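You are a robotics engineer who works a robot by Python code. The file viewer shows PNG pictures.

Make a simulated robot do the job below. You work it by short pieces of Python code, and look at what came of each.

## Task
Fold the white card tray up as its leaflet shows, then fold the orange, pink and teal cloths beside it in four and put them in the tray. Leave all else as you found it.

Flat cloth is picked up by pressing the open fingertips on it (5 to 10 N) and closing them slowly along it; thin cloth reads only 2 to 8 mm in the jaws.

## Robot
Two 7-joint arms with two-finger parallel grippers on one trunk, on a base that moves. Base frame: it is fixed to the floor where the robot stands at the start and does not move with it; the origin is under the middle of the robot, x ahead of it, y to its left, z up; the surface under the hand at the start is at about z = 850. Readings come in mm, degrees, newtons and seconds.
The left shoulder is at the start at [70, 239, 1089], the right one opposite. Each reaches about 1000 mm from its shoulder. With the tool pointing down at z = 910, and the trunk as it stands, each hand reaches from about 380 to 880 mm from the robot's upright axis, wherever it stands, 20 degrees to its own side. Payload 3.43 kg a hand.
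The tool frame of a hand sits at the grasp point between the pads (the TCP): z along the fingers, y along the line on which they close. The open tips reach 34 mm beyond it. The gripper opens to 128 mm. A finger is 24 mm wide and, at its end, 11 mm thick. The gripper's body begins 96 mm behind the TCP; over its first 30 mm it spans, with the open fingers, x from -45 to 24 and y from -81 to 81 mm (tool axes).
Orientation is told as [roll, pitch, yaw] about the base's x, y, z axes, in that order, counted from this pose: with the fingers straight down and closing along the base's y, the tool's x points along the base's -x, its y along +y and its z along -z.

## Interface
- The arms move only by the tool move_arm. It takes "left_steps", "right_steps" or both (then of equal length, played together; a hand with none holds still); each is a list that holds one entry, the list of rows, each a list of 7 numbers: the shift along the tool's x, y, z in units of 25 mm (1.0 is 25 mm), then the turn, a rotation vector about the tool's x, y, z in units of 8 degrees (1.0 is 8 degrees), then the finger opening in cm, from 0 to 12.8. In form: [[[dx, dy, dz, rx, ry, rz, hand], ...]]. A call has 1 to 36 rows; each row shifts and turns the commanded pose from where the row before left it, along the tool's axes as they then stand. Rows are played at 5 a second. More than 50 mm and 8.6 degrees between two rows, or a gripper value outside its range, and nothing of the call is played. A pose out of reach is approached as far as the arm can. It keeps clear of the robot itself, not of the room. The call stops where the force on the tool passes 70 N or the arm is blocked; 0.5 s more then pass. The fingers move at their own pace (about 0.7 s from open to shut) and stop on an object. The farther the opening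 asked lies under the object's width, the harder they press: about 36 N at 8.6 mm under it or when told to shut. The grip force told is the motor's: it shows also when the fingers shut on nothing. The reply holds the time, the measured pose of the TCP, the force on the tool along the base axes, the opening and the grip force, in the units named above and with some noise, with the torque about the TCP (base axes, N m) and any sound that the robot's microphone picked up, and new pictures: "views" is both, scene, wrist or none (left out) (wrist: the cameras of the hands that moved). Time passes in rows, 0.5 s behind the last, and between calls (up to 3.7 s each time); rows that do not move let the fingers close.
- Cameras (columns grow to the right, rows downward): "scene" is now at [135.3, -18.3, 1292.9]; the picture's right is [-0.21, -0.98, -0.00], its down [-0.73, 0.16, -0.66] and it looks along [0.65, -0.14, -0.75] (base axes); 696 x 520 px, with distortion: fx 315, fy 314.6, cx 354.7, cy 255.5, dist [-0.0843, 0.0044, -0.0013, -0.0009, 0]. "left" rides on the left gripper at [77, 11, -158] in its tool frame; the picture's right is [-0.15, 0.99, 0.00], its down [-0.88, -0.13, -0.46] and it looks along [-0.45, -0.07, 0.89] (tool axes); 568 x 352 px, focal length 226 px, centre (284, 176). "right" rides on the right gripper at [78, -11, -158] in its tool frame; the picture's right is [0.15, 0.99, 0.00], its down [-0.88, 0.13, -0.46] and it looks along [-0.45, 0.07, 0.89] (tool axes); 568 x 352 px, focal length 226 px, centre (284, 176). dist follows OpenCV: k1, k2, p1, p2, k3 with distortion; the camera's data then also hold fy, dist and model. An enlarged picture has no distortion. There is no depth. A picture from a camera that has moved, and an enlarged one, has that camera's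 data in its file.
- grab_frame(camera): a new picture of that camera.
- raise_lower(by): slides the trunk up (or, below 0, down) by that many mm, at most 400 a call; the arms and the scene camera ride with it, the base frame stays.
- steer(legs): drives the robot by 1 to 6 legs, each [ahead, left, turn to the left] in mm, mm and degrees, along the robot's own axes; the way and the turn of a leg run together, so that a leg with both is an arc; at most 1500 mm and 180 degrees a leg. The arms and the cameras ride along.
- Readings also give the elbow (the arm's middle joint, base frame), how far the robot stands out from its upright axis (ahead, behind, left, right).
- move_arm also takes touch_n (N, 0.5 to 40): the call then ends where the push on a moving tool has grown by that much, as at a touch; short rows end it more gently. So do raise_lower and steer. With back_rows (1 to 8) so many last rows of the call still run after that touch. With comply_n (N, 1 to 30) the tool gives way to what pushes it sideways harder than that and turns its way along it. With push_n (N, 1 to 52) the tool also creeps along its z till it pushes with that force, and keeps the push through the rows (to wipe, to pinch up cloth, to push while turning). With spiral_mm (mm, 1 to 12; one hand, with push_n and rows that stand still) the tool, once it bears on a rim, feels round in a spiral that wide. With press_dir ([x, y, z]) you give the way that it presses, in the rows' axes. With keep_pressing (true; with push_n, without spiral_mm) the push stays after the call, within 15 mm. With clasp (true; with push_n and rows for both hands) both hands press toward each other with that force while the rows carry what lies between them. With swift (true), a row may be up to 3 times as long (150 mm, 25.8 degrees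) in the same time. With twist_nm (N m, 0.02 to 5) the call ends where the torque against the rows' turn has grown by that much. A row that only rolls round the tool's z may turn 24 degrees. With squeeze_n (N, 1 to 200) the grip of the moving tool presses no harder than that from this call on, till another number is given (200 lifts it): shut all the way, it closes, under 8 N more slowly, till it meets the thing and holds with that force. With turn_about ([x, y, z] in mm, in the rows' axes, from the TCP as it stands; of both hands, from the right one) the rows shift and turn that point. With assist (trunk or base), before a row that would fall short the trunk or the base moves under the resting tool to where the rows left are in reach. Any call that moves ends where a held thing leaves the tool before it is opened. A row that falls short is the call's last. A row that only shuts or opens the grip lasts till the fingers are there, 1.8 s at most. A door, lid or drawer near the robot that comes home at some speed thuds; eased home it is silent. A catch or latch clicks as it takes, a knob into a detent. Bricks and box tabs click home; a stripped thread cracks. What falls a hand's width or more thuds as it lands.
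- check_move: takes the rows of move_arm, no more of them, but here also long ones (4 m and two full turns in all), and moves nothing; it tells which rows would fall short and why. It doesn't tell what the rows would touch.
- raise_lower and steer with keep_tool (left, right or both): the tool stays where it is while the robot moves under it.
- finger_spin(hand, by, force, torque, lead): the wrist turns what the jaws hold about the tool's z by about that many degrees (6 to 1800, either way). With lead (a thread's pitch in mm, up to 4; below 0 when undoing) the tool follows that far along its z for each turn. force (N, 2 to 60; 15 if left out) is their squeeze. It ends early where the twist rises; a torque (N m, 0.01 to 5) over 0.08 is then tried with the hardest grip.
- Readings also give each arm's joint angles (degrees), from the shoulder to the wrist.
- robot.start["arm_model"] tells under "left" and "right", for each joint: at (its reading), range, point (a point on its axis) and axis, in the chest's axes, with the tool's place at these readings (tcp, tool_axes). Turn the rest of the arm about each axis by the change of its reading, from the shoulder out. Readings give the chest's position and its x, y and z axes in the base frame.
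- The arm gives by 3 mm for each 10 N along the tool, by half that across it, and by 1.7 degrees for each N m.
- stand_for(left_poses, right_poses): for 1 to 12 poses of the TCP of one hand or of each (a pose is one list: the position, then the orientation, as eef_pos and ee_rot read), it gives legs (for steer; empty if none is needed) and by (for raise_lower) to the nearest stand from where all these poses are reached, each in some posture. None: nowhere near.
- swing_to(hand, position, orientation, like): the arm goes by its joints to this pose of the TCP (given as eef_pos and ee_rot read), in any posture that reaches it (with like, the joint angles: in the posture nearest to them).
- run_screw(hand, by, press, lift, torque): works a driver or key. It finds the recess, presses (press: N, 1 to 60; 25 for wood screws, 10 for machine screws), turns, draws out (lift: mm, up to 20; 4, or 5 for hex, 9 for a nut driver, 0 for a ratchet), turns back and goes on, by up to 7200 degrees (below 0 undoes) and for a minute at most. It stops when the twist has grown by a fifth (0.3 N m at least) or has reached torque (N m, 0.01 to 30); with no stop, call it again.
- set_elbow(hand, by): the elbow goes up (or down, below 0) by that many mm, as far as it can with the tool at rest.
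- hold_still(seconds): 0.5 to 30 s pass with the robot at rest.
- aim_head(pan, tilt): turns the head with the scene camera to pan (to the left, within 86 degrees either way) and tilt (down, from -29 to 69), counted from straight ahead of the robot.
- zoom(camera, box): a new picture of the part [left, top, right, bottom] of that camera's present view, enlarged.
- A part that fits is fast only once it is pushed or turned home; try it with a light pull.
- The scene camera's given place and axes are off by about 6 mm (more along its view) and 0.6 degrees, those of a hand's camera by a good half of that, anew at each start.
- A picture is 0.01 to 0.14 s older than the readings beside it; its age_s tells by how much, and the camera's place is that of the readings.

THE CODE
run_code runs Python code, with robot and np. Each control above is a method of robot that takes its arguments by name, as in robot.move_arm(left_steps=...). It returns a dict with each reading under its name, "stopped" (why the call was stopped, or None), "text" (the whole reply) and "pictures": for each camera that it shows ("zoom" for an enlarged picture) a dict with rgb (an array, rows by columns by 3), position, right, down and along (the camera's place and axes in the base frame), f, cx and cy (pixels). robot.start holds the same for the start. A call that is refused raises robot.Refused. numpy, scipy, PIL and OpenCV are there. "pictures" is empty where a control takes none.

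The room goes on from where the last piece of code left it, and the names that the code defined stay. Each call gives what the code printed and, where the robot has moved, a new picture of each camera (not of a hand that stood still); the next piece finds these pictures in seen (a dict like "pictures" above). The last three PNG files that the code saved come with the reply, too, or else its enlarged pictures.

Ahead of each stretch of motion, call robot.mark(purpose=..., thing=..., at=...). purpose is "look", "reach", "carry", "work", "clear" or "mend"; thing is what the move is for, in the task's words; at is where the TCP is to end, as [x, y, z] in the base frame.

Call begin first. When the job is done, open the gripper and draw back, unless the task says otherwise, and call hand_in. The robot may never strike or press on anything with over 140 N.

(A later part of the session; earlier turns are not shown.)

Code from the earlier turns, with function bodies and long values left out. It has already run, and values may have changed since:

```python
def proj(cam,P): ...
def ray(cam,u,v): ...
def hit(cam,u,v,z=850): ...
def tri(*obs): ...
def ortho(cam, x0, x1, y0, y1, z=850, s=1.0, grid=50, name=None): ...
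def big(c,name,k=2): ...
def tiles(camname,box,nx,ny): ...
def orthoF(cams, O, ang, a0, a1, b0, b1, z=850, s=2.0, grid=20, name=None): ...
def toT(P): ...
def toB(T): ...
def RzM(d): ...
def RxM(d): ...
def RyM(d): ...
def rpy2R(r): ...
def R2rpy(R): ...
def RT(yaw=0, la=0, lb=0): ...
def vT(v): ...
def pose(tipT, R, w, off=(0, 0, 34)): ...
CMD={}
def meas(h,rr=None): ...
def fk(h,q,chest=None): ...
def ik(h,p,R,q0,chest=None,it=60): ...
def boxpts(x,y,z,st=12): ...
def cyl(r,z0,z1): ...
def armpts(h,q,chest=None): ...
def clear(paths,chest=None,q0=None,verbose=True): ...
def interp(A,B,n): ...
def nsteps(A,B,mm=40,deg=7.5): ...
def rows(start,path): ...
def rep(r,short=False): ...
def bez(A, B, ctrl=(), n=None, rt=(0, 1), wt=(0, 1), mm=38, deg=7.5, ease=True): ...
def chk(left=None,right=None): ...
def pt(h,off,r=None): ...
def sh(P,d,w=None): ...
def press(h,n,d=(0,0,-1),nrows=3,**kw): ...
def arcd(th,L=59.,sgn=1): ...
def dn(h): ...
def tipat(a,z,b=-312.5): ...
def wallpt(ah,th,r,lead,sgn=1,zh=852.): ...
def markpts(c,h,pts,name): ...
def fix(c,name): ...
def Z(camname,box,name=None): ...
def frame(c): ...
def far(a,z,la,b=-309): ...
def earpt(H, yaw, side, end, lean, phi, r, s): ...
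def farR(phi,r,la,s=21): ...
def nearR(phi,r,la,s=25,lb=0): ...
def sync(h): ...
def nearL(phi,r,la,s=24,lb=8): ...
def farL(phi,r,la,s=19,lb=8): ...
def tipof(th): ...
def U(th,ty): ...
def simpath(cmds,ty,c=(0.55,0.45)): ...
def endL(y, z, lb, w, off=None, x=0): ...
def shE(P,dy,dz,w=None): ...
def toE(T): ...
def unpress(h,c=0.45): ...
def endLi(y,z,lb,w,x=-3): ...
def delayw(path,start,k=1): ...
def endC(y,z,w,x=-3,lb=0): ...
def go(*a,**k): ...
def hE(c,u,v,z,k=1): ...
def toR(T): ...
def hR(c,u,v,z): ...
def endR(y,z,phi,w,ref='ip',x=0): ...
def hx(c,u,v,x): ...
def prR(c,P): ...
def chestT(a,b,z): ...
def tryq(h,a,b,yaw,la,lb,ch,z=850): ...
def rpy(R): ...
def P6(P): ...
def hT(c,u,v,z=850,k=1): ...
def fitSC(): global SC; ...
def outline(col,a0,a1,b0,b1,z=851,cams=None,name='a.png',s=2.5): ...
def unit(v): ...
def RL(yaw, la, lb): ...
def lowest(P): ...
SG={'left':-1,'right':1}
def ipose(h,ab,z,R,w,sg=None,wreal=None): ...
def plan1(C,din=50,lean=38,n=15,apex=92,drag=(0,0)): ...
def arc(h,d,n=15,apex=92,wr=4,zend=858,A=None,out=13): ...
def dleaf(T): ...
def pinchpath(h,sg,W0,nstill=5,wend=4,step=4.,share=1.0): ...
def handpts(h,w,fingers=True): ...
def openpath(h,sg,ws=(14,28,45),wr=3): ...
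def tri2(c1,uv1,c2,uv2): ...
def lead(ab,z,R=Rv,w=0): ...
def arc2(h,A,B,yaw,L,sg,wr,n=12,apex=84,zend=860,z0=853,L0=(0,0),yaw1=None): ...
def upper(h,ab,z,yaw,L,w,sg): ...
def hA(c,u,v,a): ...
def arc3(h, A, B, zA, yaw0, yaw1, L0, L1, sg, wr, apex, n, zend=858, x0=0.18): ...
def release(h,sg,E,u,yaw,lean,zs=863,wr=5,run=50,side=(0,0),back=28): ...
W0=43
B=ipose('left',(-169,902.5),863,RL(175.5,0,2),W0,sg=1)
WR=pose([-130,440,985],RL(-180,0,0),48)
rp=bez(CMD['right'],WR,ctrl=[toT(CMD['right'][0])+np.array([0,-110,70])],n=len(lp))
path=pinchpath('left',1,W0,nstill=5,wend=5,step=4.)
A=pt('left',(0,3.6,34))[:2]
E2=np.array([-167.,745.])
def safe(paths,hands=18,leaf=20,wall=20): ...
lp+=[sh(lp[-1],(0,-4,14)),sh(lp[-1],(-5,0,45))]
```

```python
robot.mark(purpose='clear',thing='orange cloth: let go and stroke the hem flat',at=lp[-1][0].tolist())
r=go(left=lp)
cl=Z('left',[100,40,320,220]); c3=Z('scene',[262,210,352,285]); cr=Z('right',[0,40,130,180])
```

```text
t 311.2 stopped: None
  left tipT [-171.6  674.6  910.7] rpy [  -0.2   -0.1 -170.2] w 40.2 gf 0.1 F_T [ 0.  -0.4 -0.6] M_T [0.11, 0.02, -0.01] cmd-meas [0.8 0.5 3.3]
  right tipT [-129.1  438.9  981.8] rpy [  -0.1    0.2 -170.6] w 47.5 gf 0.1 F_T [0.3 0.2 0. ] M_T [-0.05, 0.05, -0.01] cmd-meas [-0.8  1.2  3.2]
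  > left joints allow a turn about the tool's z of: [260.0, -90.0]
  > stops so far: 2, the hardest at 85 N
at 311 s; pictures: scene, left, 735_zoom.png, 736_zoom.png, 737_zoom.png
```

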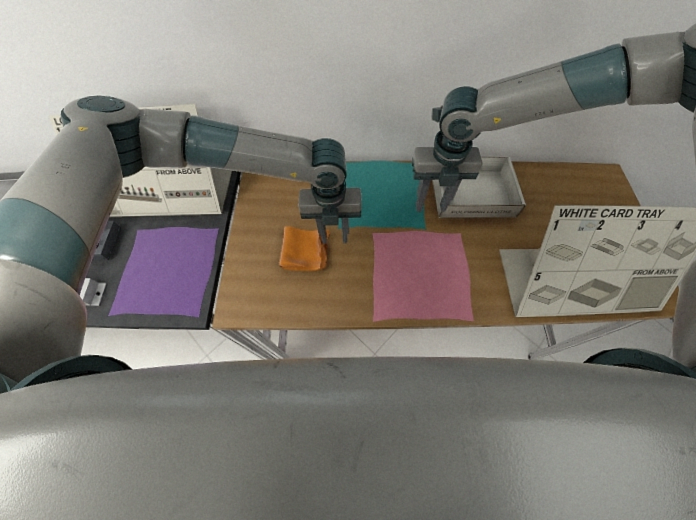

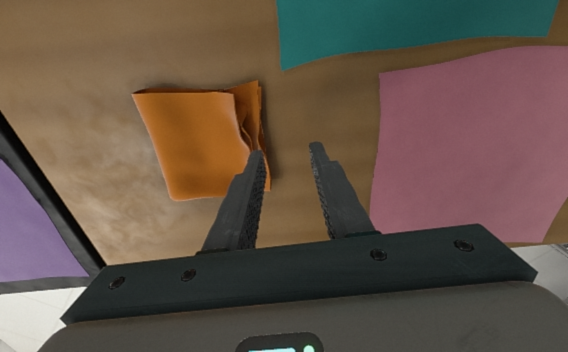

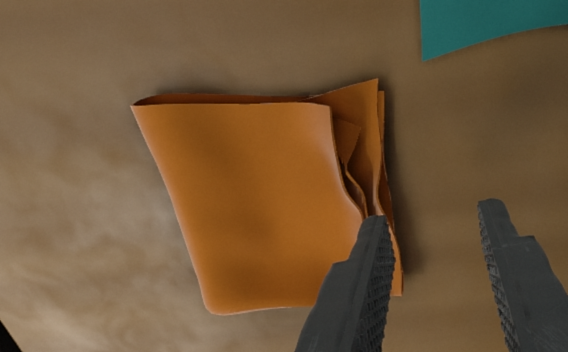

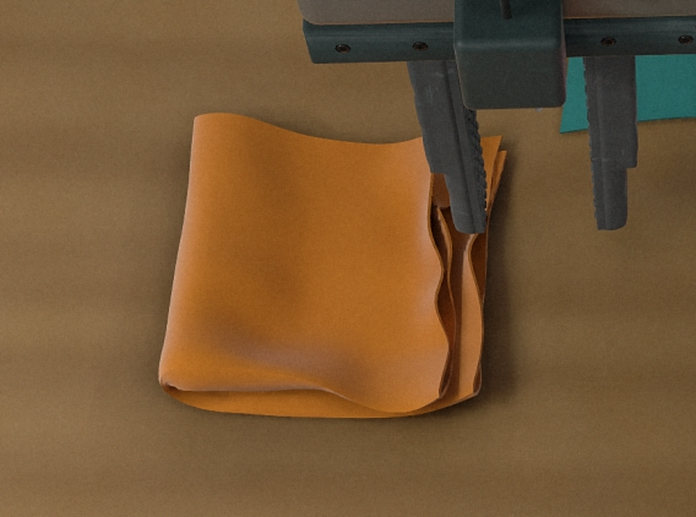

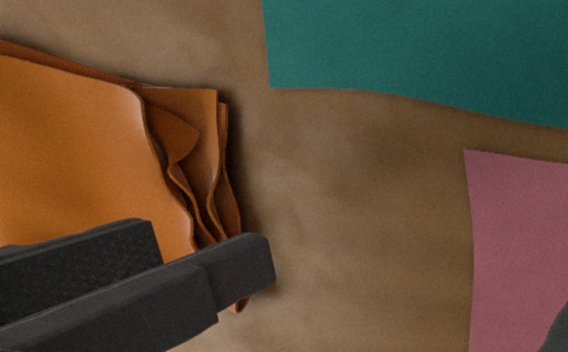

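```python
cl=frame('left'); print([hT(cl,*uv,852) for uv in((260,84),(270,190))], hT(c3,482,395,853),hT(c3,506,152,852))
A=CMD['left']; WL=pose([-335,900,990],RL(100,0,0),42)
lp=bez(A,WL,ctrl=[toT(A[0])+np.array([-20,40,80])],n=13)
W0=49
BR=ipose('right',(-168,746),876,RL(-180,0,-3.5),W0,sg=-1)
A=CMD['right']
rp=[A]*3+bez(A,BR,ctrl=[toT(A[0])+np.array([-15,120,0]),toT(BR[0])+np.array([0,0,80])],mm=38)
assert safe({'left':lp,'right':rp})
robot.mark(purpose='reach',thing='folded orange cloth: its four free edges',at=BR[0].tolist())
r=go(left=lp,right=rp)
cr=Z('right',[174,50,374,220]); c3=Z('scene',[262,210,352,285])
```

```text
[array([-110.6,  694.6,  852. ]), array([-237.1,  705.1,  852. ])] [-223.6  700.6  853. ] [-113.9  693.8  852. ]
{'left ik': (0, 17), 'left hand-leaf': (289, 8), 'left arm-leaf': (306, 0), 'left wall': (225, 0), 'left table': (70, 0), 'right ik': (0, 17), 'right hand-leaf': (131, 2), 'right arm-leaf': (187, 2), 'right wall': (183, 0), 'right table': (22, 17), 'hands': (82, 0)}
left q [  91.2   55.9 -128.2  140.8 -120.1   67.    11.1] elbow T [-357.4 1203.9 1406.5]
right q [  79.4   -1.4 -121.4   82.7  -98.    54.6   89.2] elbow T [-204.1  422.2 1325.7]
18 rows: every row is in reach
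t 315.9 stopped: None
  left tipT [-335.3  900.1  987.3] rpy [ -0.2   0.  109.1] w 40.2 gf 0.1 F_T [-0.1 -0.2 -0.5] M_T [0.07, -0.02, 0.0] cmd-meas [ 0.4 -0.1  2.7]
  right tipT [-168.   722.1  872. ] rpy [  -3.4   -0.1 -170.8] w 47.5 gf 0.1 F_T [-0.2  0.3  0.4] M_T [-0.09, -0.05, -0.01] cmd-meas [-0.1 -0.7  2.5]
  > left joints allow a turn about the tool's z of: [190.0, -170.0]
  > right joints allow a turn about the tool's z of: [120.0, -260.0]
  > stops so far: 2, the hardest at 85 N
at 316 s; pictures: scene, right, left, 742_zoom.png, 743_zoom.png
```

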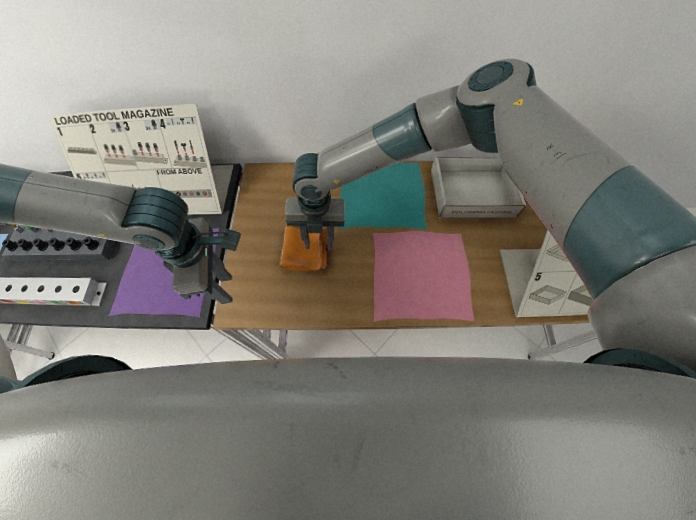

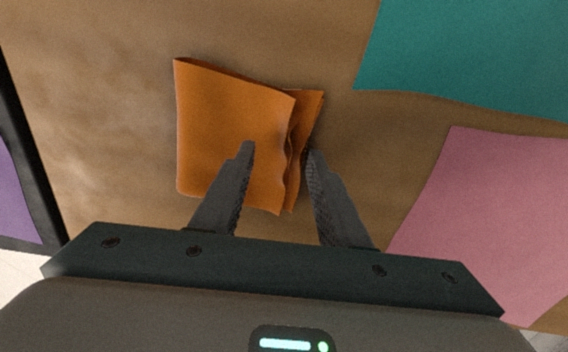

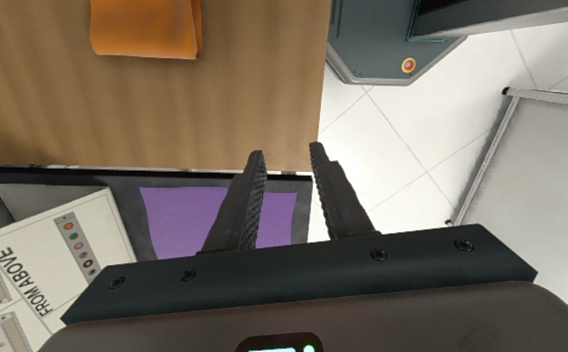

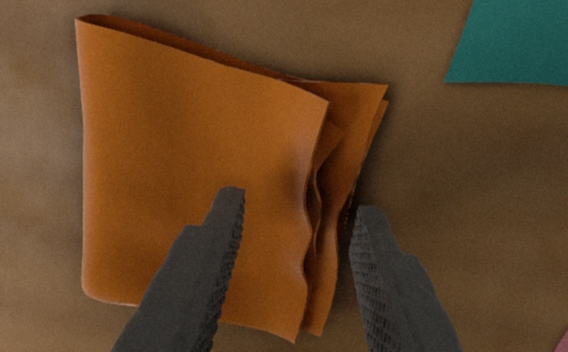

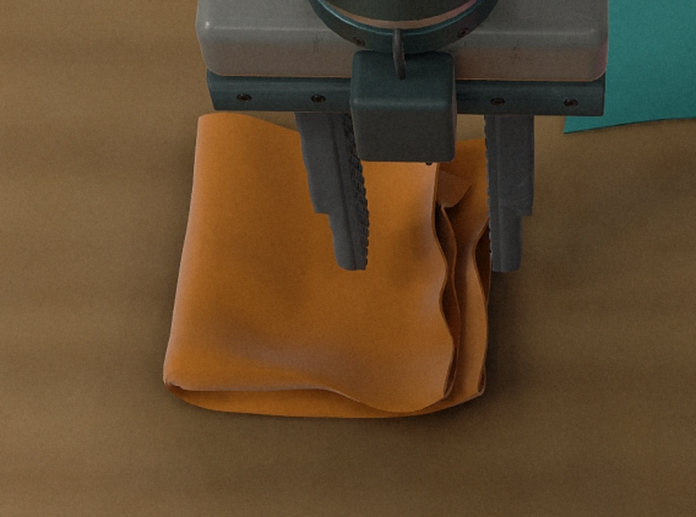

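```python
def pinch2(h,sg,H,yaw,out,W0,t0,t1,z,nstill=5,wend=5,step=4.):
    # H: inner pad edge (a,b); out: outward unit; tilt t0..t1 toward the outer finger
    out=np.asarray(out,float); ws=list(np.arange(W0-step,max(12.5,wend+4),-step)); seq=[(W0,W0)]*nstill+[(w,w) for w in ws]+[(0,(ws[-1]+wend)/2),(0,wend),(0,wend),(0,wend)]
    path=[]
    for w,wr in seq:
        t=t0+(t1-t0)*(W0-wr)/(W0-wend); path.append(ipose(h,H,z,RL(yaw,*(out*t)),w,sg=sg,wreal=wr))
    return path
W0=50; H=(-168,745)
B=ipose('right',H,862,RL(-180,0,-3.5),W0,sg=-1)
robot.mark(purpose='work',thing='folded orange cloth: pinch all four layers',at=B[0].tolist())
r=go(right=interp(CMD['right'],B,2),show=False)
r=go(right=pinch2('right',-1,H,-180,(0,-1),W0,3.5,6.5,862,wend=9),push_n=8,squeeze_n=36)
cr=Z('right',[174,50,374,220]); c3=Z('scene',[262,210,352,285]); cl=Z('left',[80,0,230,75])
```

```text
t 320.6 stopped: None
  left tipT [-335.8  899.7  987.3] rpy [ -0.2   0.  109.1] w 40.2 gf 0.1 F_T [-0.5 -0.3 -0.3] M_T [0.08, -0.07, 0.01] cmd-meas [0.9 0.3 2.7]
  right tipT [-167.7  740.7  852.5] rpy [  -6.5    0.  -170.8] w 7.8 gf 9.9 F_T [-1.  -1.9  7.5] M_T [-0.08, -0.07, -0.02] cmd-meas [0. 0. 0.]
  > right joints allow a turn about the tool's z of: [90.0, -260.0]
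  > stops so far: 2, the hardest at 85 N
at 321 s; pictures: scene, right, 747_zoom.png, 748_zoom.png, 749_zoom.png
```

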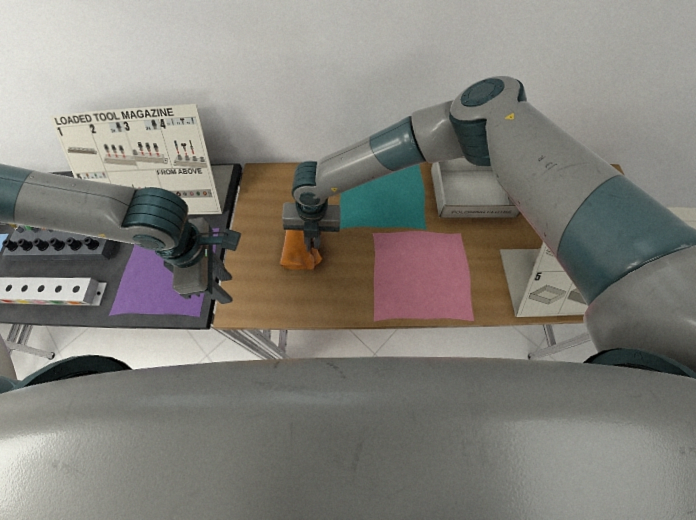

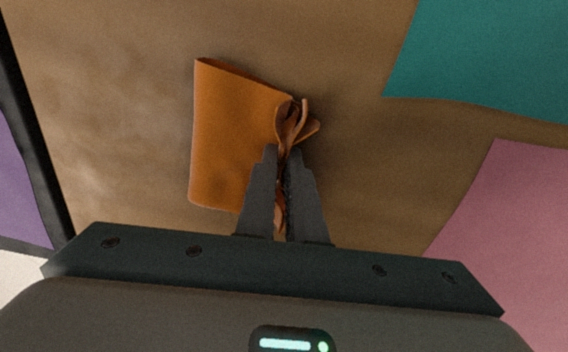

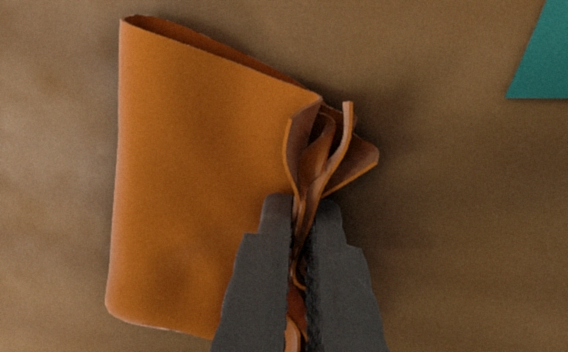

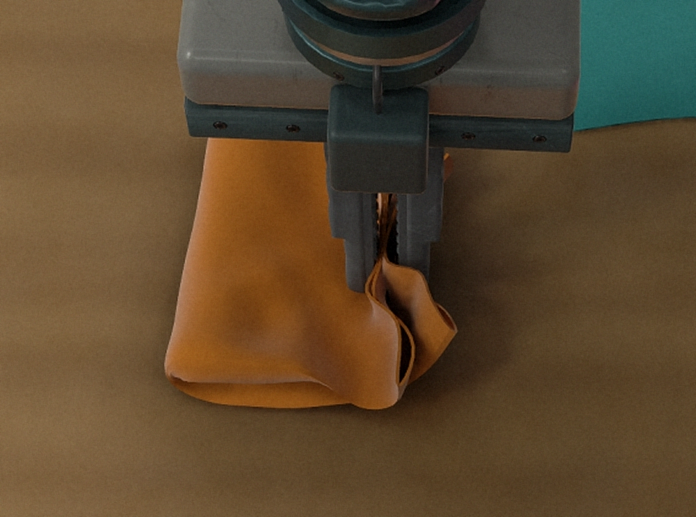

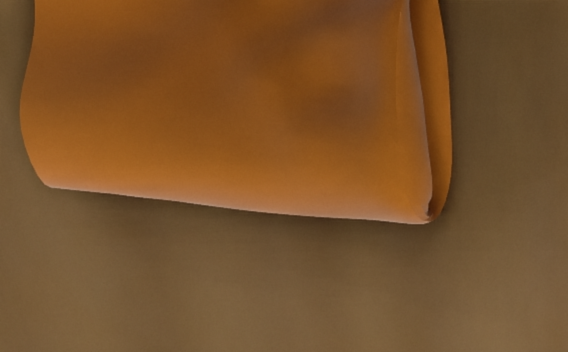

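```python
A=CMD['right']; A1=sh(A,(0,1,6))
B=pose([-160,745,1005],RL(-180,0,0),0)
rp=[A,A1]+bez(A1,B,ctrl=[toT(A1[0])+np.array([0,45,75])],n=7)
assert safe({'right':rp})
robot.mark(purpose='carry',thing='folded orange cloth: to the tray',at=B[0].tolist())
r=go(right=rp)
cr=Z('right',[174,50,374,220]); c3=Z('scene',[255,200,345,285])
```

```text
{'left ik': (0, 0), 'left hand-leaf': (302, 0), 'left arm-leaf': (413, 0), 'left wall': (409, 0), 'left table': (140, 0), 'right ik': (0, 8), 'right hand-leaf': (245, 3), 'right arm-leaf': (206, 0), 'right wall': (213, 8), 'right table': (1, 0), 'hands': (68, 5)}
right q [  90.4   -2.9 -114.1   87.1  -88.3   65.8   89.4] elbow T [-196.1  438.  1412. ]
9 rows: every row is in reach
t 323.0 stopped: None
  left tipT [-335.4  900.1  987.2] rpy [ -0.2   0.  109.1] w 40.2 gf 0.0 F_T [-0.5  0.2 -0.4] M_T [-0.03, -0.08, 0.0] cmd-meas [ 0.5 -0.1  2.8]
  right tipT [-161.2  745.2 1001.8] rpy [   0.     0.1 -171.3] w 4.3 gf 35.6 F_T [-0.5  0.6 -0.2] M_T [-0.07, -0.08, -0.02] cmd-meas [ 1.2 -0.2  3.2]
  > right joints allow a turn about the tool's z of: [80.0, -260.0]
  > stops so far: 2, the hardest at 85 N
at 323 s; pictures: scene, right, 753_zoom.png, 754_zoom.png
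```

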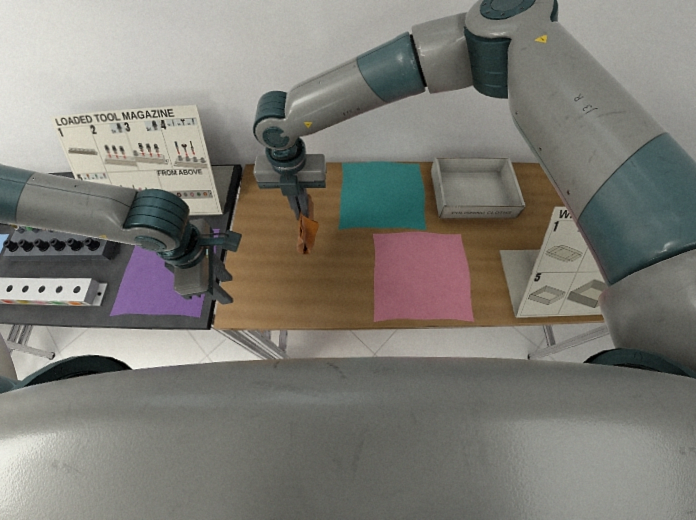

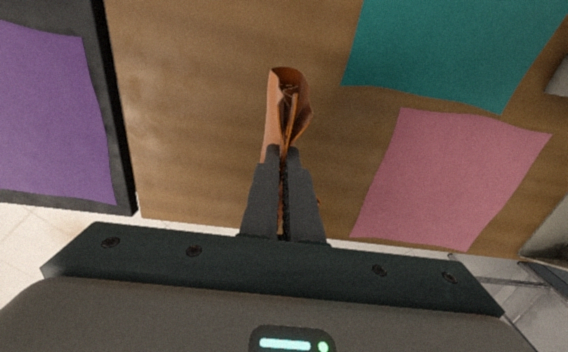

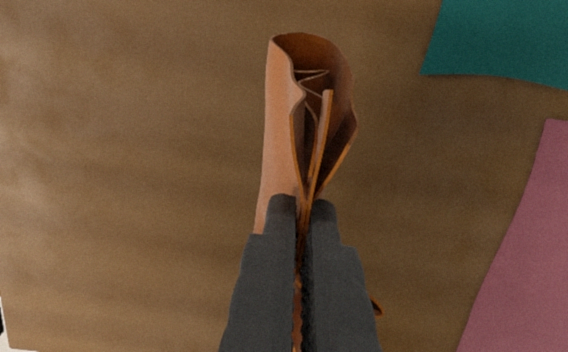

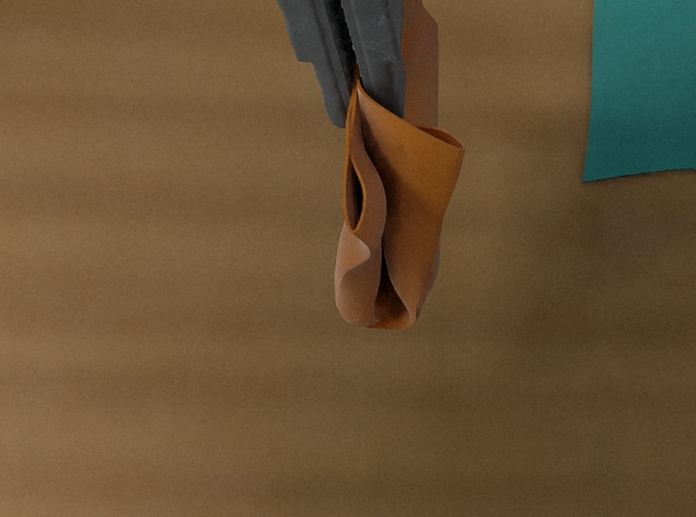

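```python
A=CMD['right']
def lay(a,b0,z0,Lh=78,lean=40,zend=862,yaw=-180,sg=-1,wr=5):
    # b0: where the spine is to lie; z0: height of what it lies on
    out=[]
    for db,dz,l in((10,Lh+25,16),(10,Lh+8,20),(18,Lh-4,24),(34,Lh-15,28),(50,Lh-30,32),(64,Lh-46,36),(73,Lh-60,lean),(Lh-1,8,lean)):
        P=ipose('right',(a,b0+db),z0+dz,RL(yaw,0,l),0,sg=sg,wreal=wr); lo=lowest((P[0],P[1],wr))
        if lo<zend: P=sh(P,(0,0,zend-lo))
        out.append(P)
    return out
ly=lay(22,198,853,zend=860)
rp=bez(A,ly[0],ctrl=[toT(A[0])+np.array([30,-120,70]),toT(ly[0][0])+np.array([-10,10,130])],mm=40)
print([np.round(toT(P[0]+P[1]@np.array([0,0,34]))).tolist() for P in rp])
assert safe({'right':rp+ly[1:]})
```

```text
[[-158.0, 738.0, 1009.0], [-156.0, 730.0, 1013.0], [-154.0, 721.0, 1016.0], [-151.0, 710.0, 1021.0], [-147.0, 696.0, 1025.0], [-142.0, 680.0, 1030.0], [-136.0, 660.0, 1035.0], [-129.0, 637.0, 1040.0], [-120.0, 610.0, 1045.0], [-110.0, 580.0, 1049.0], [-99.0, 546.0, 1053.0], [-87.0, 510.0, 1055.0], [-75.0, 472.0, 1056.0], [-61.0, 434.0, 1056.0], [-49.0, 397.0, 1053.0], [-36.0, 362.0, 1049.0], [-25.0, 330.0, 1043.0], [-15.0, 302.0, 1036.0], [-6.0, 279.0, 1028.0], [1.0, 259.0, 1020.0], [7.0, 244.0, 1011.0], [11.0, 232.0, 1002.0], [15.0, 223.0, 993.0], [17.0, 217.0, 985.0], [19.0, 212.0, 977.0], [20.0, 209.0, 970.0], [21.0, 207.0, 963.0], [22.0, 206.0, 957.0]]
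{'left ik': (0, 0), 'left hand-leaf': (302, 0), 'left arm-leaf': (413, 0), 'left wall': (409, 0), 'left table': (140, 0), 'right ik': (0, 34), 'right hand-leaf': (161, 16), 'right arm-leaf': (132, 34), 'right wall': (31, 34), 'right table': (12, 34), 'hands': (85, 0)}
right q [  74.6    9.2 -133.8   43.5  -99.1   74.    48.2] elbow T [-216.8  342.1 1290.9]
35 rows: every row is in reach
at 324 s; pictures: scene
```

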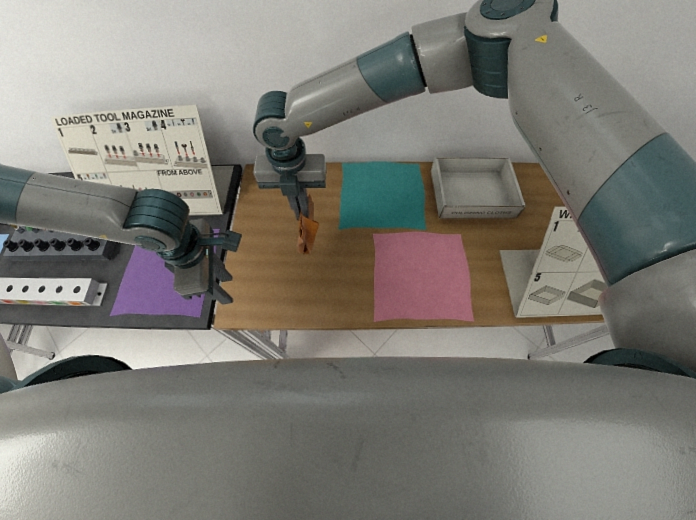

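```python
robot.mark(purpose='carry',thing='folded orange cloth: into the tray',at=ly[-1][0].tolist())
r=go(right=rp)
cr=Z('right',[120,0,440,240]); c3=Z('scene',[425,135,535,225])
```

```text
t 330.1 stopped: None
  left tipT [-335.6  898.9  987. ] rpy [ -0.2  -0.1 109.1] w 40.2 gf 0.1 F_T [-0.2  0.1  0. ] M_T [0.0, -0.04, -0.01] cmd-meas [0.7 1.2 3. ]
  right tipT [ 21.4 205.3 953.7] rpy [  15.9   -0.1 -171.1] w 4.3 gf 36.2 F_T [ 2.2 -0.9  0.7] M_T [0.29, 0.4, -0.14] cmd-meas [0.6 0.4 3. ]
  > right joints allow a turn about the tool's z of: [140.0, -200.0]
  > stops so far: 2, the hardest at 85 N
at 330 s; pictures: scene, right, 759_zoom.png, 760_zoom.png
```

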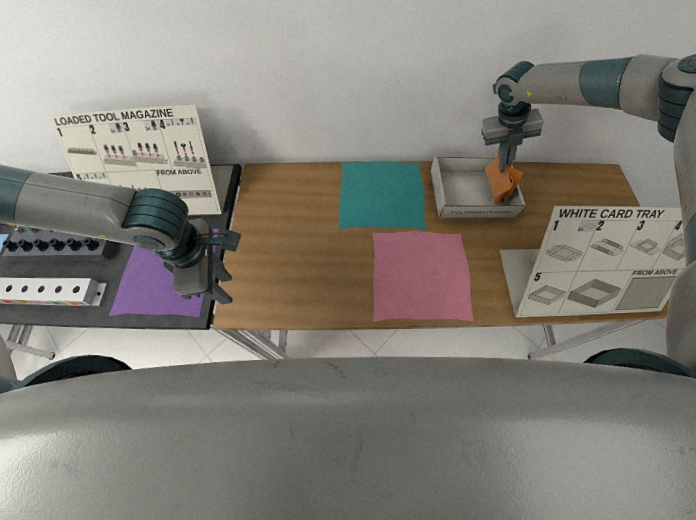

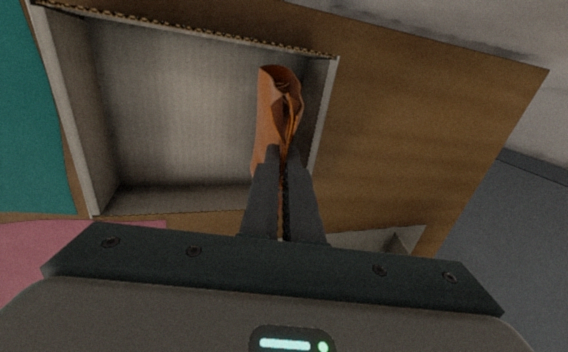

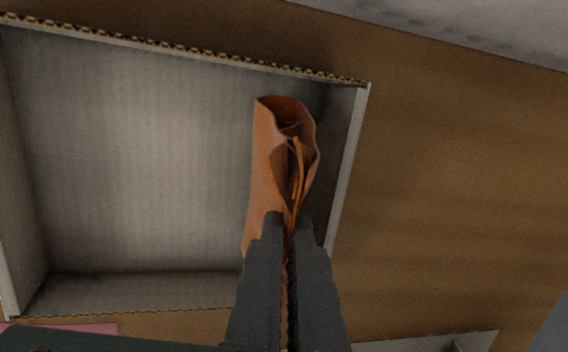

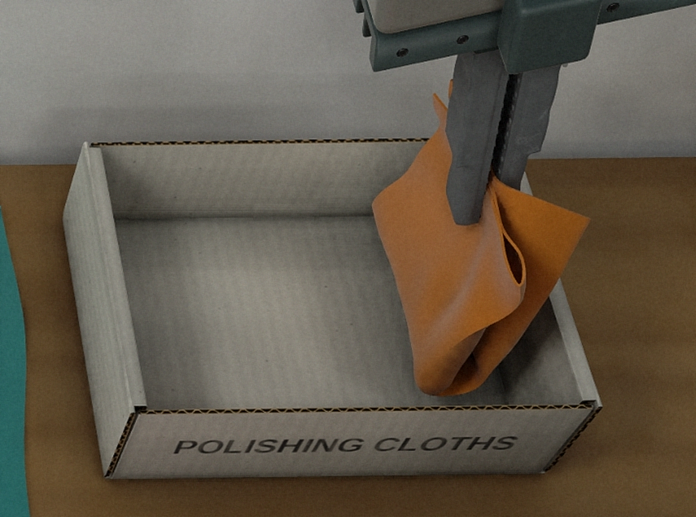

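```python
r=go(right=ly[1:])
cr=Z('right',[140,20,420,230]); c3=Z('scene',[425,135,535,225])
```

```text
t 332.3 stopped: None
  left tipT [-335.7  899.3  987. ] rpy [ -0.2   0.  109.1] w 40.2 gf 0.2 F_T [-0.1 -0.3 -0.2] M_T [0.07, -0.01, 0.0] cmd-meas [0.9 0.7 3. ]
  right tipT [ 21.5 273.3 866.2] rpy [  40.     0.2 -170.9] w 4.3 gf 35.9 F_T [ 5.5 -2.9  2.9] M_T [0.75, 0.78, -0.69] cmd-meas [ 0.7 -0.3  2.5]
  > right joints allow a turn about the tool's z of: [130.0, -220.0]
  > stops so far: 2, the hardest at 85 N
at 332 s; pictures: scene, right, 763_zoom.png, 764_zoom.png
```

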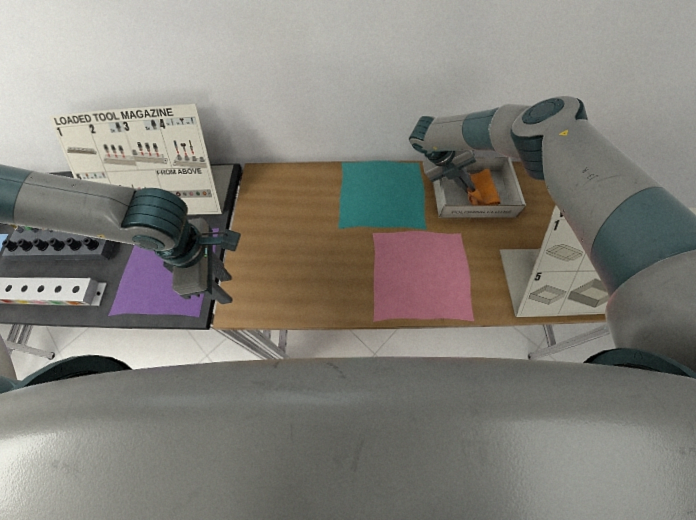

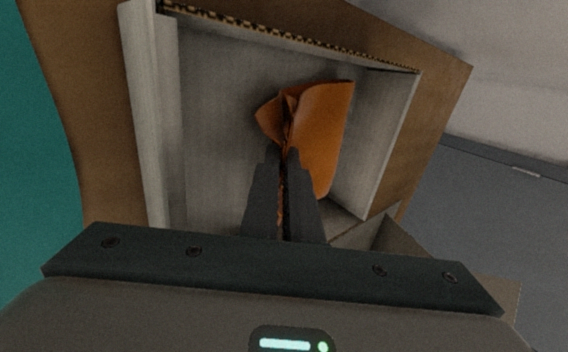

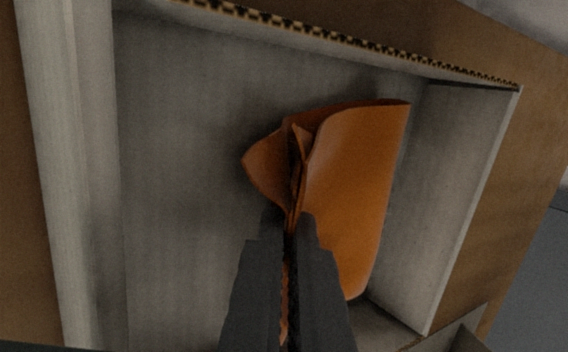

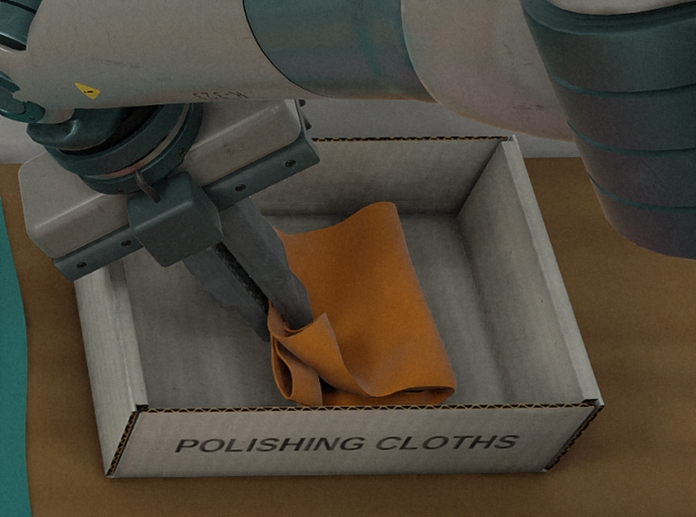

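```python
def release2(h,sg,E,u,yaw,lean,zs,wr=5,run=38,w=24):
    E=np.asarray(E,float);u=np.asarray(u,float)
    p=openpath(h,sg,ws=(16,28),wr=wr)
    for d,z,l in((-14,zs+17,lean-7),(-10,zs+13,lean-14),(-5,zs+9,lean-21),(3,zs+5,max(0,lean-28)),(13,zs+2,max(0,lean-35)),(25,zs,0),(run,zs,0)):
        P=upper(h,E+u*d,z,yaw,u*l,w,sg); lo=lowest(P)
        if lo<zs-4: P=sh(P,(0,0,zs-4-lo))
        p.append(P)
    return p
def trayclear(h,path,box=(-68,106,159,372.4),top=912):
    m=1e9
    for P in path:
        W=toT(handpts(h,P[2])@P[1].T+P[0]); 
        ins=np.minimum(np.minimum(W[:,0]-box[0],box[1]-W[:,0]),np.minimum(W[:,1]-box[2],box[3]-W[:,1]))
        d=np.where(ins>0,ins,np.maximum(-ins-11,0)); m=min(m,np.hypot(d,np.maximum(W[:,2]-top,0)).min())
    print('tray clearance',round(m)); return m
rp=release2('right',-1,(22,275),(0,1),-180,40,867)
rp+=[sh(rp[-1],(0,3,18)),sh(rp[-1],(0,3,55)),sh(rp[-1],(-5,10,90))]
assert trayclear('right',rp)>8 and safe({'right':rp})
robot.mark(purpose='clear',thing='folded orange cloth: let go in the tray',at=rp[-1][0].tolist())
r=go(right=rp)
cr=Z('right',[200,20,460,220]); c3=Z('scene',[425,145,535,225])
```

```text
tray clearance 18
{'left ik': (0, 0), 'left hand-leaf': (302, 0), 'left arm-leaf': (413, 0), 'left wall': (409, 0), 'left table': (140, 0), 'right ik': (0, 11), 'right hand-leaf': (178, 11), 'right arm-leaf': (85, 7), 'right wall': (31, 10), 'right table': (10, 0), 'hands': (422, 0)}
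right q [  82.3   33.  -108.8   68.9  -87.7   66.2   36.3] elbow T [-250.9  178.5 1361.6]
12 rows: every row is in reach
t 335.4 stopped: None
  left tipT [-335.2  899.1  986.8] rpy [ -0.1   0.  109.1] w 40.2 gf 0.1 F_T [-0.1 -0.3 -0.4] M_T [0.08, -0.0, 0.0] cmd-meas [0.3 0.9 3.2]
  right tipT [ 16.3 334.3 954.2] rpy [   0.    -0.1 -170.9] w 24.6 gf 0.1 F_T [-0.1  0.5 -0.3] M_T [-0.11, -0.02, -0.03] cmd-meas [0.6 0.7 2.8]
  > right joints allow a turn about the tool's z of: [130.0, -200.0]
  > stops so far: 2, the hardest at 85 N
at 335 s; pictures: scene, right, 768_zoom.png, 769_zoom.png
```

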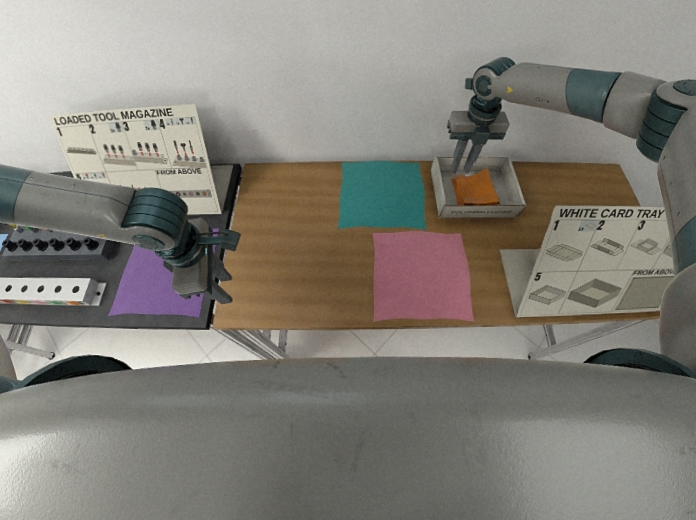

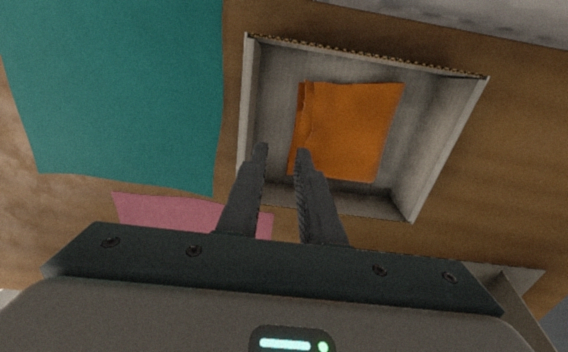

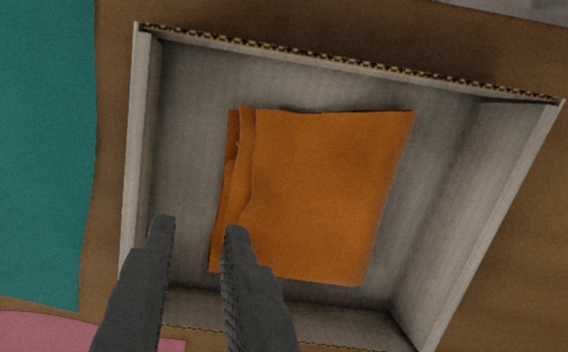

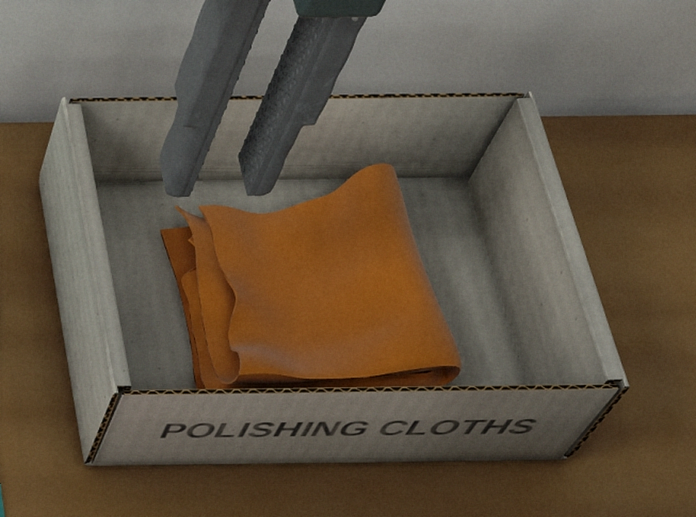

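```python
cr=frame('right'); c3=Z('scene',[425,145,535,225])
print('orange spine far',tri2(c3,(388,165),cr,(402,84)),'edges',hT(cr,298,83,856),hT(cr,287,176,856),hT(cr,372,182,862))
Cp=outline('pink',-400,-95,300,610,name='a.png')
def plan1b(C,W0=40,on=4,side=15):
    out={}
    ub=unit(C['NL']-C['NR']); ua=np.array([ub[1],-ub[0]]); ang=np.degrees(np.arctan2(ua[1],ua[0]))
    vb=unit(C['FL']-C['FR']); va=np.array([vb[1],-vb[0]]); ang1=np.degrees(np.arctan2(va[1],va[0]))
    for h,k0,k1,s in(('left','NL','FL',-1),('right','NR','FR',1)):
        out[h]=dict(A=C[k0]+ua*(W0+on+1)+s*ub*side,B=C[k1]-va*(W0+on+1)+s*vb*(side+1.5),y0=ang-s*90,y1=ang1-s*90,ua=ua,va=va,s=s)
    return out
D=plan1b(Cp); print(D)
W0=40
pre={h:ipose(h,D[h]['A'],859,RL(D[h]['y0'],-0.7,-3*D[h]['s']),W0) for h in D}
ap={}
A=CMD['left']; ap['left']=bez(A,pre['left'],ctrl=[toT(A[0])+np.array([0,-140,0]),toT(pre['left'][0])+np.array([0,0,90])],n=17)
A=CMD['right']; ap['right']=bez(A,pre['right'],ctrl=[toT(A[0])+np.array([-130,30,60]),toT(pre['right'][0])+np.array([0,0,110])],n=17,rt=(0,0.8))
fold={h:arc2(h,D[h]['A'],D[h]['B'],D[h]['y0'],(34,-4*D[h]['s']),SG[h],3,n=12,apex=84,zend=860,z0=852,L0=(0,-4*D[h]['s']),yaw1=D[h]['y1']) for h in D}
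print(safe(ap)); print(safe({h:ap[h]+fold[h] for h in D})); trayclear('right',ap['right']+fold['right'])
print([max(nsteps(a,b,49,8.5) for a,b in zip([CMD[h]]+ap[h],ap[h])) for h in ap])
```

```text
orange spine far [ 92.5 210.5 875.2] edges [ 74.7 323.2 856. ] [-49.9 316.7 856. ] [-38.5 195.5 862. ]
pink {'FL': [-120.8, 574.6], 'FR': [-126.0, 328.6], 'NL': [-369.6, 582.6], 'NR': [-374.8, 336.6]} area cm2 607
{'left': {'A': array([-324.9,  566.7]), 'B': array([-166.1,  559.1]), 'y0': np.float64(88.7890500403577), 'y1': np.float64(88.7890500403577), 'ua': array([ 1., -0.]), 'va': array([ 1., -0.]), 's': -1}, 'right': {'A': array([-329.5,  350.6]), 'B': array([-170.6,  346. ]), 'y0': np.float64(-91.2109499596423), 'y1': np.float64(-91.2109499596423), 'ua': array([ 1., -0.]), 'va': array([ 1., -0.]), 's': 1}}
{'left ik': (0, 16), 'left hand-leaf': (252, 16), 'left arm-leaf': (304, 10), 'left wall': (305, 9), 'left table': (8, 16), 'right ik': (0, 16), 'right hand-leaf': (40, 8), 'right arm-leaf': (105, 16), 'right wall': (49, 0), 'right table': (8, 16), 'hands': (25, 15)}
left q [  67.7    5.4 -118.   111.5 -125.2   70.6   26.4] elbow T [-228.9  875.7 1243.9]
right q [  70.    54.3 -125.4  128.3 -137.3   58.2    2. ] elbow T [-373.4   53.3 1311.4]
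17 rows: every row is in reach
True
{'left ik': (0, 28), 'left hand-leaf': (238, 23), 'left arm-leaf': (304, 10), 'left wall': (101, 28), 'left table': (8, 16), 'right ik': (0, 28), 'right hand-leaf': (40, 8), 'right arm-leaf': (57, 27), 'right wall': (49, 0), 'right table': (8, 16), 'hands': (25, 15)}
left q [  65.2   -6.5 -102.7   37.5  -70.7   86.5  -49.5] elbow T [-240.3  783.7 1237.9]
right q [  73.9   29.4 -118.4   63.   -63.8   78.9  -62.9] elbow T [-254.1  199.8 1299.6]
29 rows: every row is in reach
True
tray clearance 22
[1, 1]
at 335 s; pictures: scene, a.png
```

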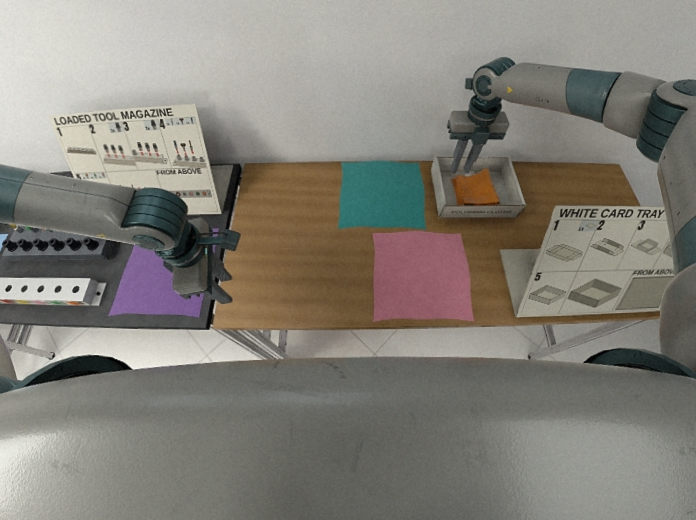

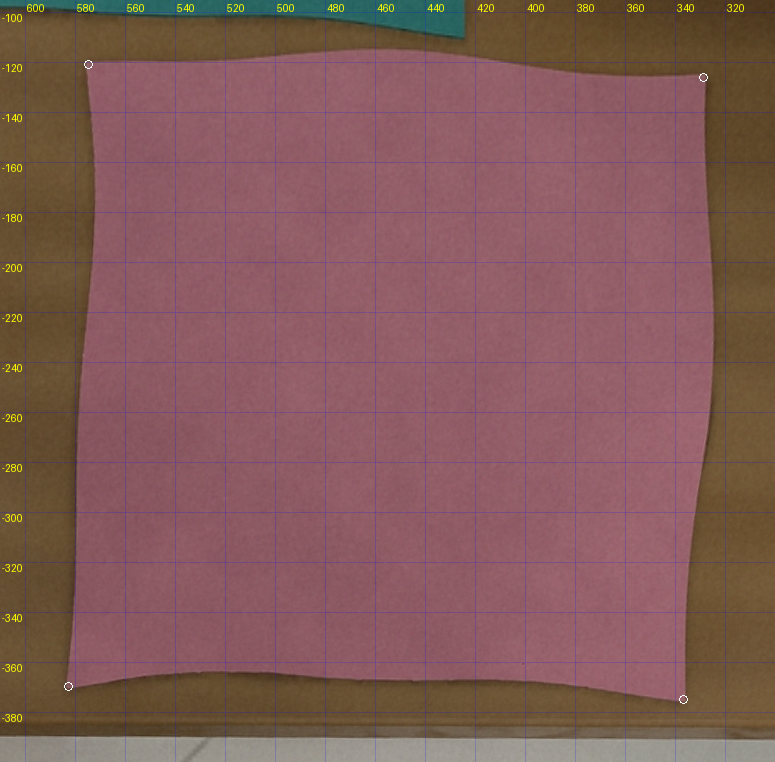

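```python
A=CMD['right']; ap['right']=bez(A,pre['right'],ctrl=[toT(A[0])+np.array([-130,50,50]),toT(pre['right'][0])+np.array([0,15,100])],n=17,rt=(0,0.8))
assert safe(ap)
robot.mark(purpose='reach',thing='pink cloth: its two near corners',at=pre['right'][0].tolist())
r=go(left=ap['left'],right=ap['right'])
cl=Z('left',[204,70,364,200]); cr=Z('right',[204,70,364,200])
print(toT(r['right_elbow']), clear({'right':[CMD['right']]},verbose=False)[0])
```

```text
{'left ik': (0, 16), 'left hand-leaf': (252, 16), 'left arm-leaf': (304, 10), 'left wall': (305, 9), 'left table': (8, 16), 'right ik': (0, 16), 'right hand-leaf': (52, 8), 'right arm-leaf': (105, 16), 'right wall': (49, 0), 'right table': (8, 16), 'hands': (23, 14)}
left q [  67.7    5.4 -118.   111.5 -125.2   70.6   26.4] elbow T [-228.9  875.7 1243.9]
right q [  70.6   54.  -126.3  128.3 -137.4   57.8    2.5] elbow T [-371.1   54.4 1313.3]
17 rows: every row is in reach
t 340.1 stopped: None
  left tipT [-345.7  566.2  855.5] rpy [-0.6  3.  97.8] w 40.2 gf 0.0 F_T [-0.2 -0.3 -0.1] M_T [0.08, -0.03, 0.02] cmd-meas [0.7 0.8 3.2]
  right tipT [-350.1  351.3  855.1] rpy [  0.5   2.9 -82.2] w 39.4 gf 0.0 F_T [-0.4  0.3  0.6] M_T [-0.05, -0.07, -0.02] cmd-meas [ 0.5 -0.3  3.6]
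  > left joints allow a turn about the tool's z of: [220.0, -200.0]
  > right joints allow a turn about the tool's z of: [190.0, -190.0]
  > stops so far: 2, the hardest at 85 N
[-378.5   51.9 1304. ] {'left ik': (0, 0), 'left hand-leaf': (252, 0), 'left arm-leaf': (308, 0), 'left wall': (320, 0), 'left table': (8, 0), 'right ik': (0, 0), 'right hand-leaf': (64, 0), 'right arm-leaf': (105, 0), 'right wall': (428, 0), 'right table': (8, 0), 'hands': (26, 0)}
at 340 s; pictures: scene, right, left, 780_zoom.png, 781_zoom.png
```

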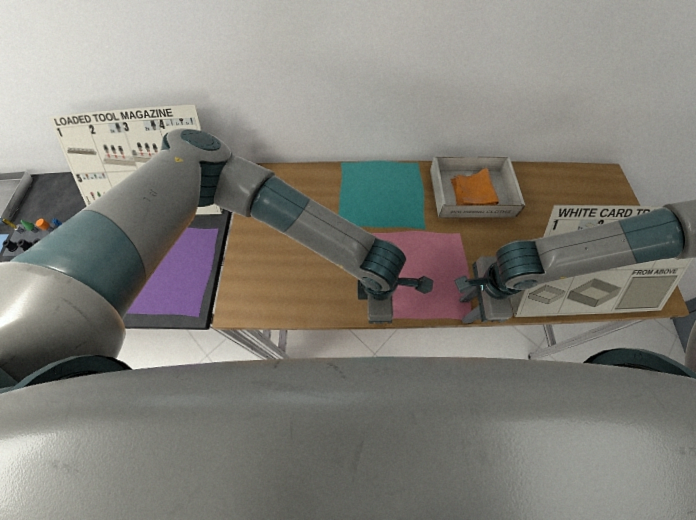

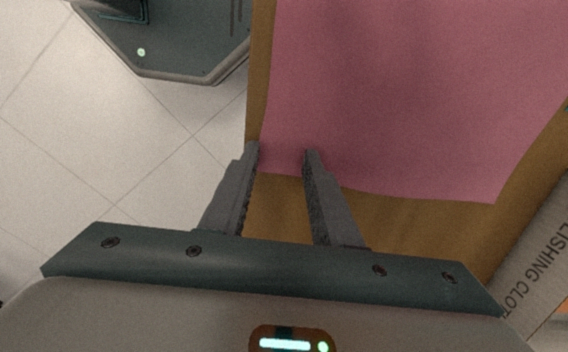

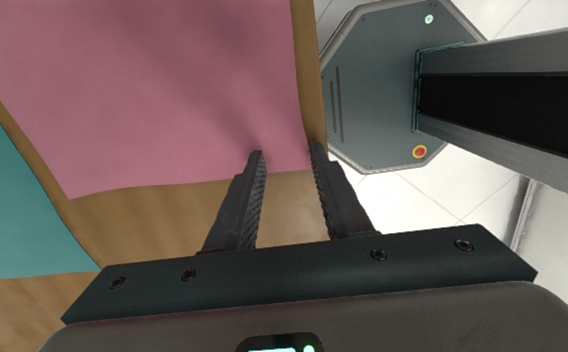

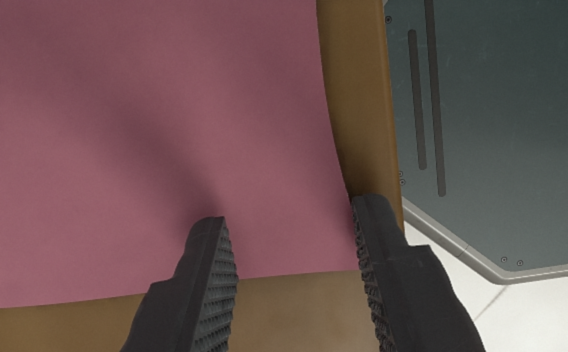

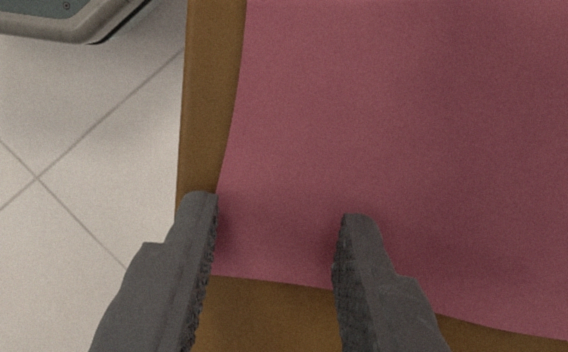

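```python
pp={}
for h in D:
    _c=CMD[h]; CMD[h]=sh(_c,(2.5,0,0)); pp[h]=pinchpath(h,SG[h],W0,nstill=4,wend=3,step=4.); CMD[h]=_c
robot.mark(purpose='work',thing='pink cloth: pinch its two near corners',at=pp['right'][-1][0].tolist())
r=go(left=pp['left'],right=pp['right'],push_n=8)
cl=Z('left',[204,70,364,200],'a.png'); cr=Z('right',[204,70,364,200],'b.png')
held=all(1.2<r[h+'_gripper_width']<4 for h in D); print('held',held)
if held:
    for h in D:
        A=pt(h,(0,SG[h]*1.3,34))[:2]; D[h]['B2']=D[h]['B']-np.array([1.5,0])
        fold[h]=arc2(h,A,D[h]['B2'],D[h]['y0'],(34,-4*D[h]['s']),SG[h],3,n=12,apex=82,zend=861,z0=852,L0=(0,-4*D[h]['s']),yaw1=D[h]['y1'])
    assert safe(fold) and trayclear('right',fold['right'])>10
    robot.mark(purpose='work',thing='pink cloth: fold it in half',at=fold['right'][-1][0].tolist())
    r=go(left=fold['left'],right=fold['right'])
    c3=Z('scene',[355,205,495,310],'c.png')
```

```text
t 342.9 stopped: None
  left tipT [-326.3  565.   851.9] rpy [-0.5  2.9 97.8] w 0.0 gf 11.3 F_T [-2.8  0.   7.6] M_T [0.06, -0.03, 0.02] cmd-meas [0. 0. 0.]
  right tipT [-330.5  352.6  851.8] rpy [  0.6   3.2 -82. ] w 2.4 gf 36.3 F_T [-3.1  0.4  8. ] M_T [-0.07, -0.06, -0.04] cmd-meas [0. 0. 0.]
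  > left joints allow a turn about the tool's z of: [220.0, -200.0]
  > right joints allow a turn about the tool's z of: [190.0, -180.0]
  > stops so far: 2, the hardest at 85 N
held False
at 343 s; pictures: scene, right, left, a.png, b.png
```

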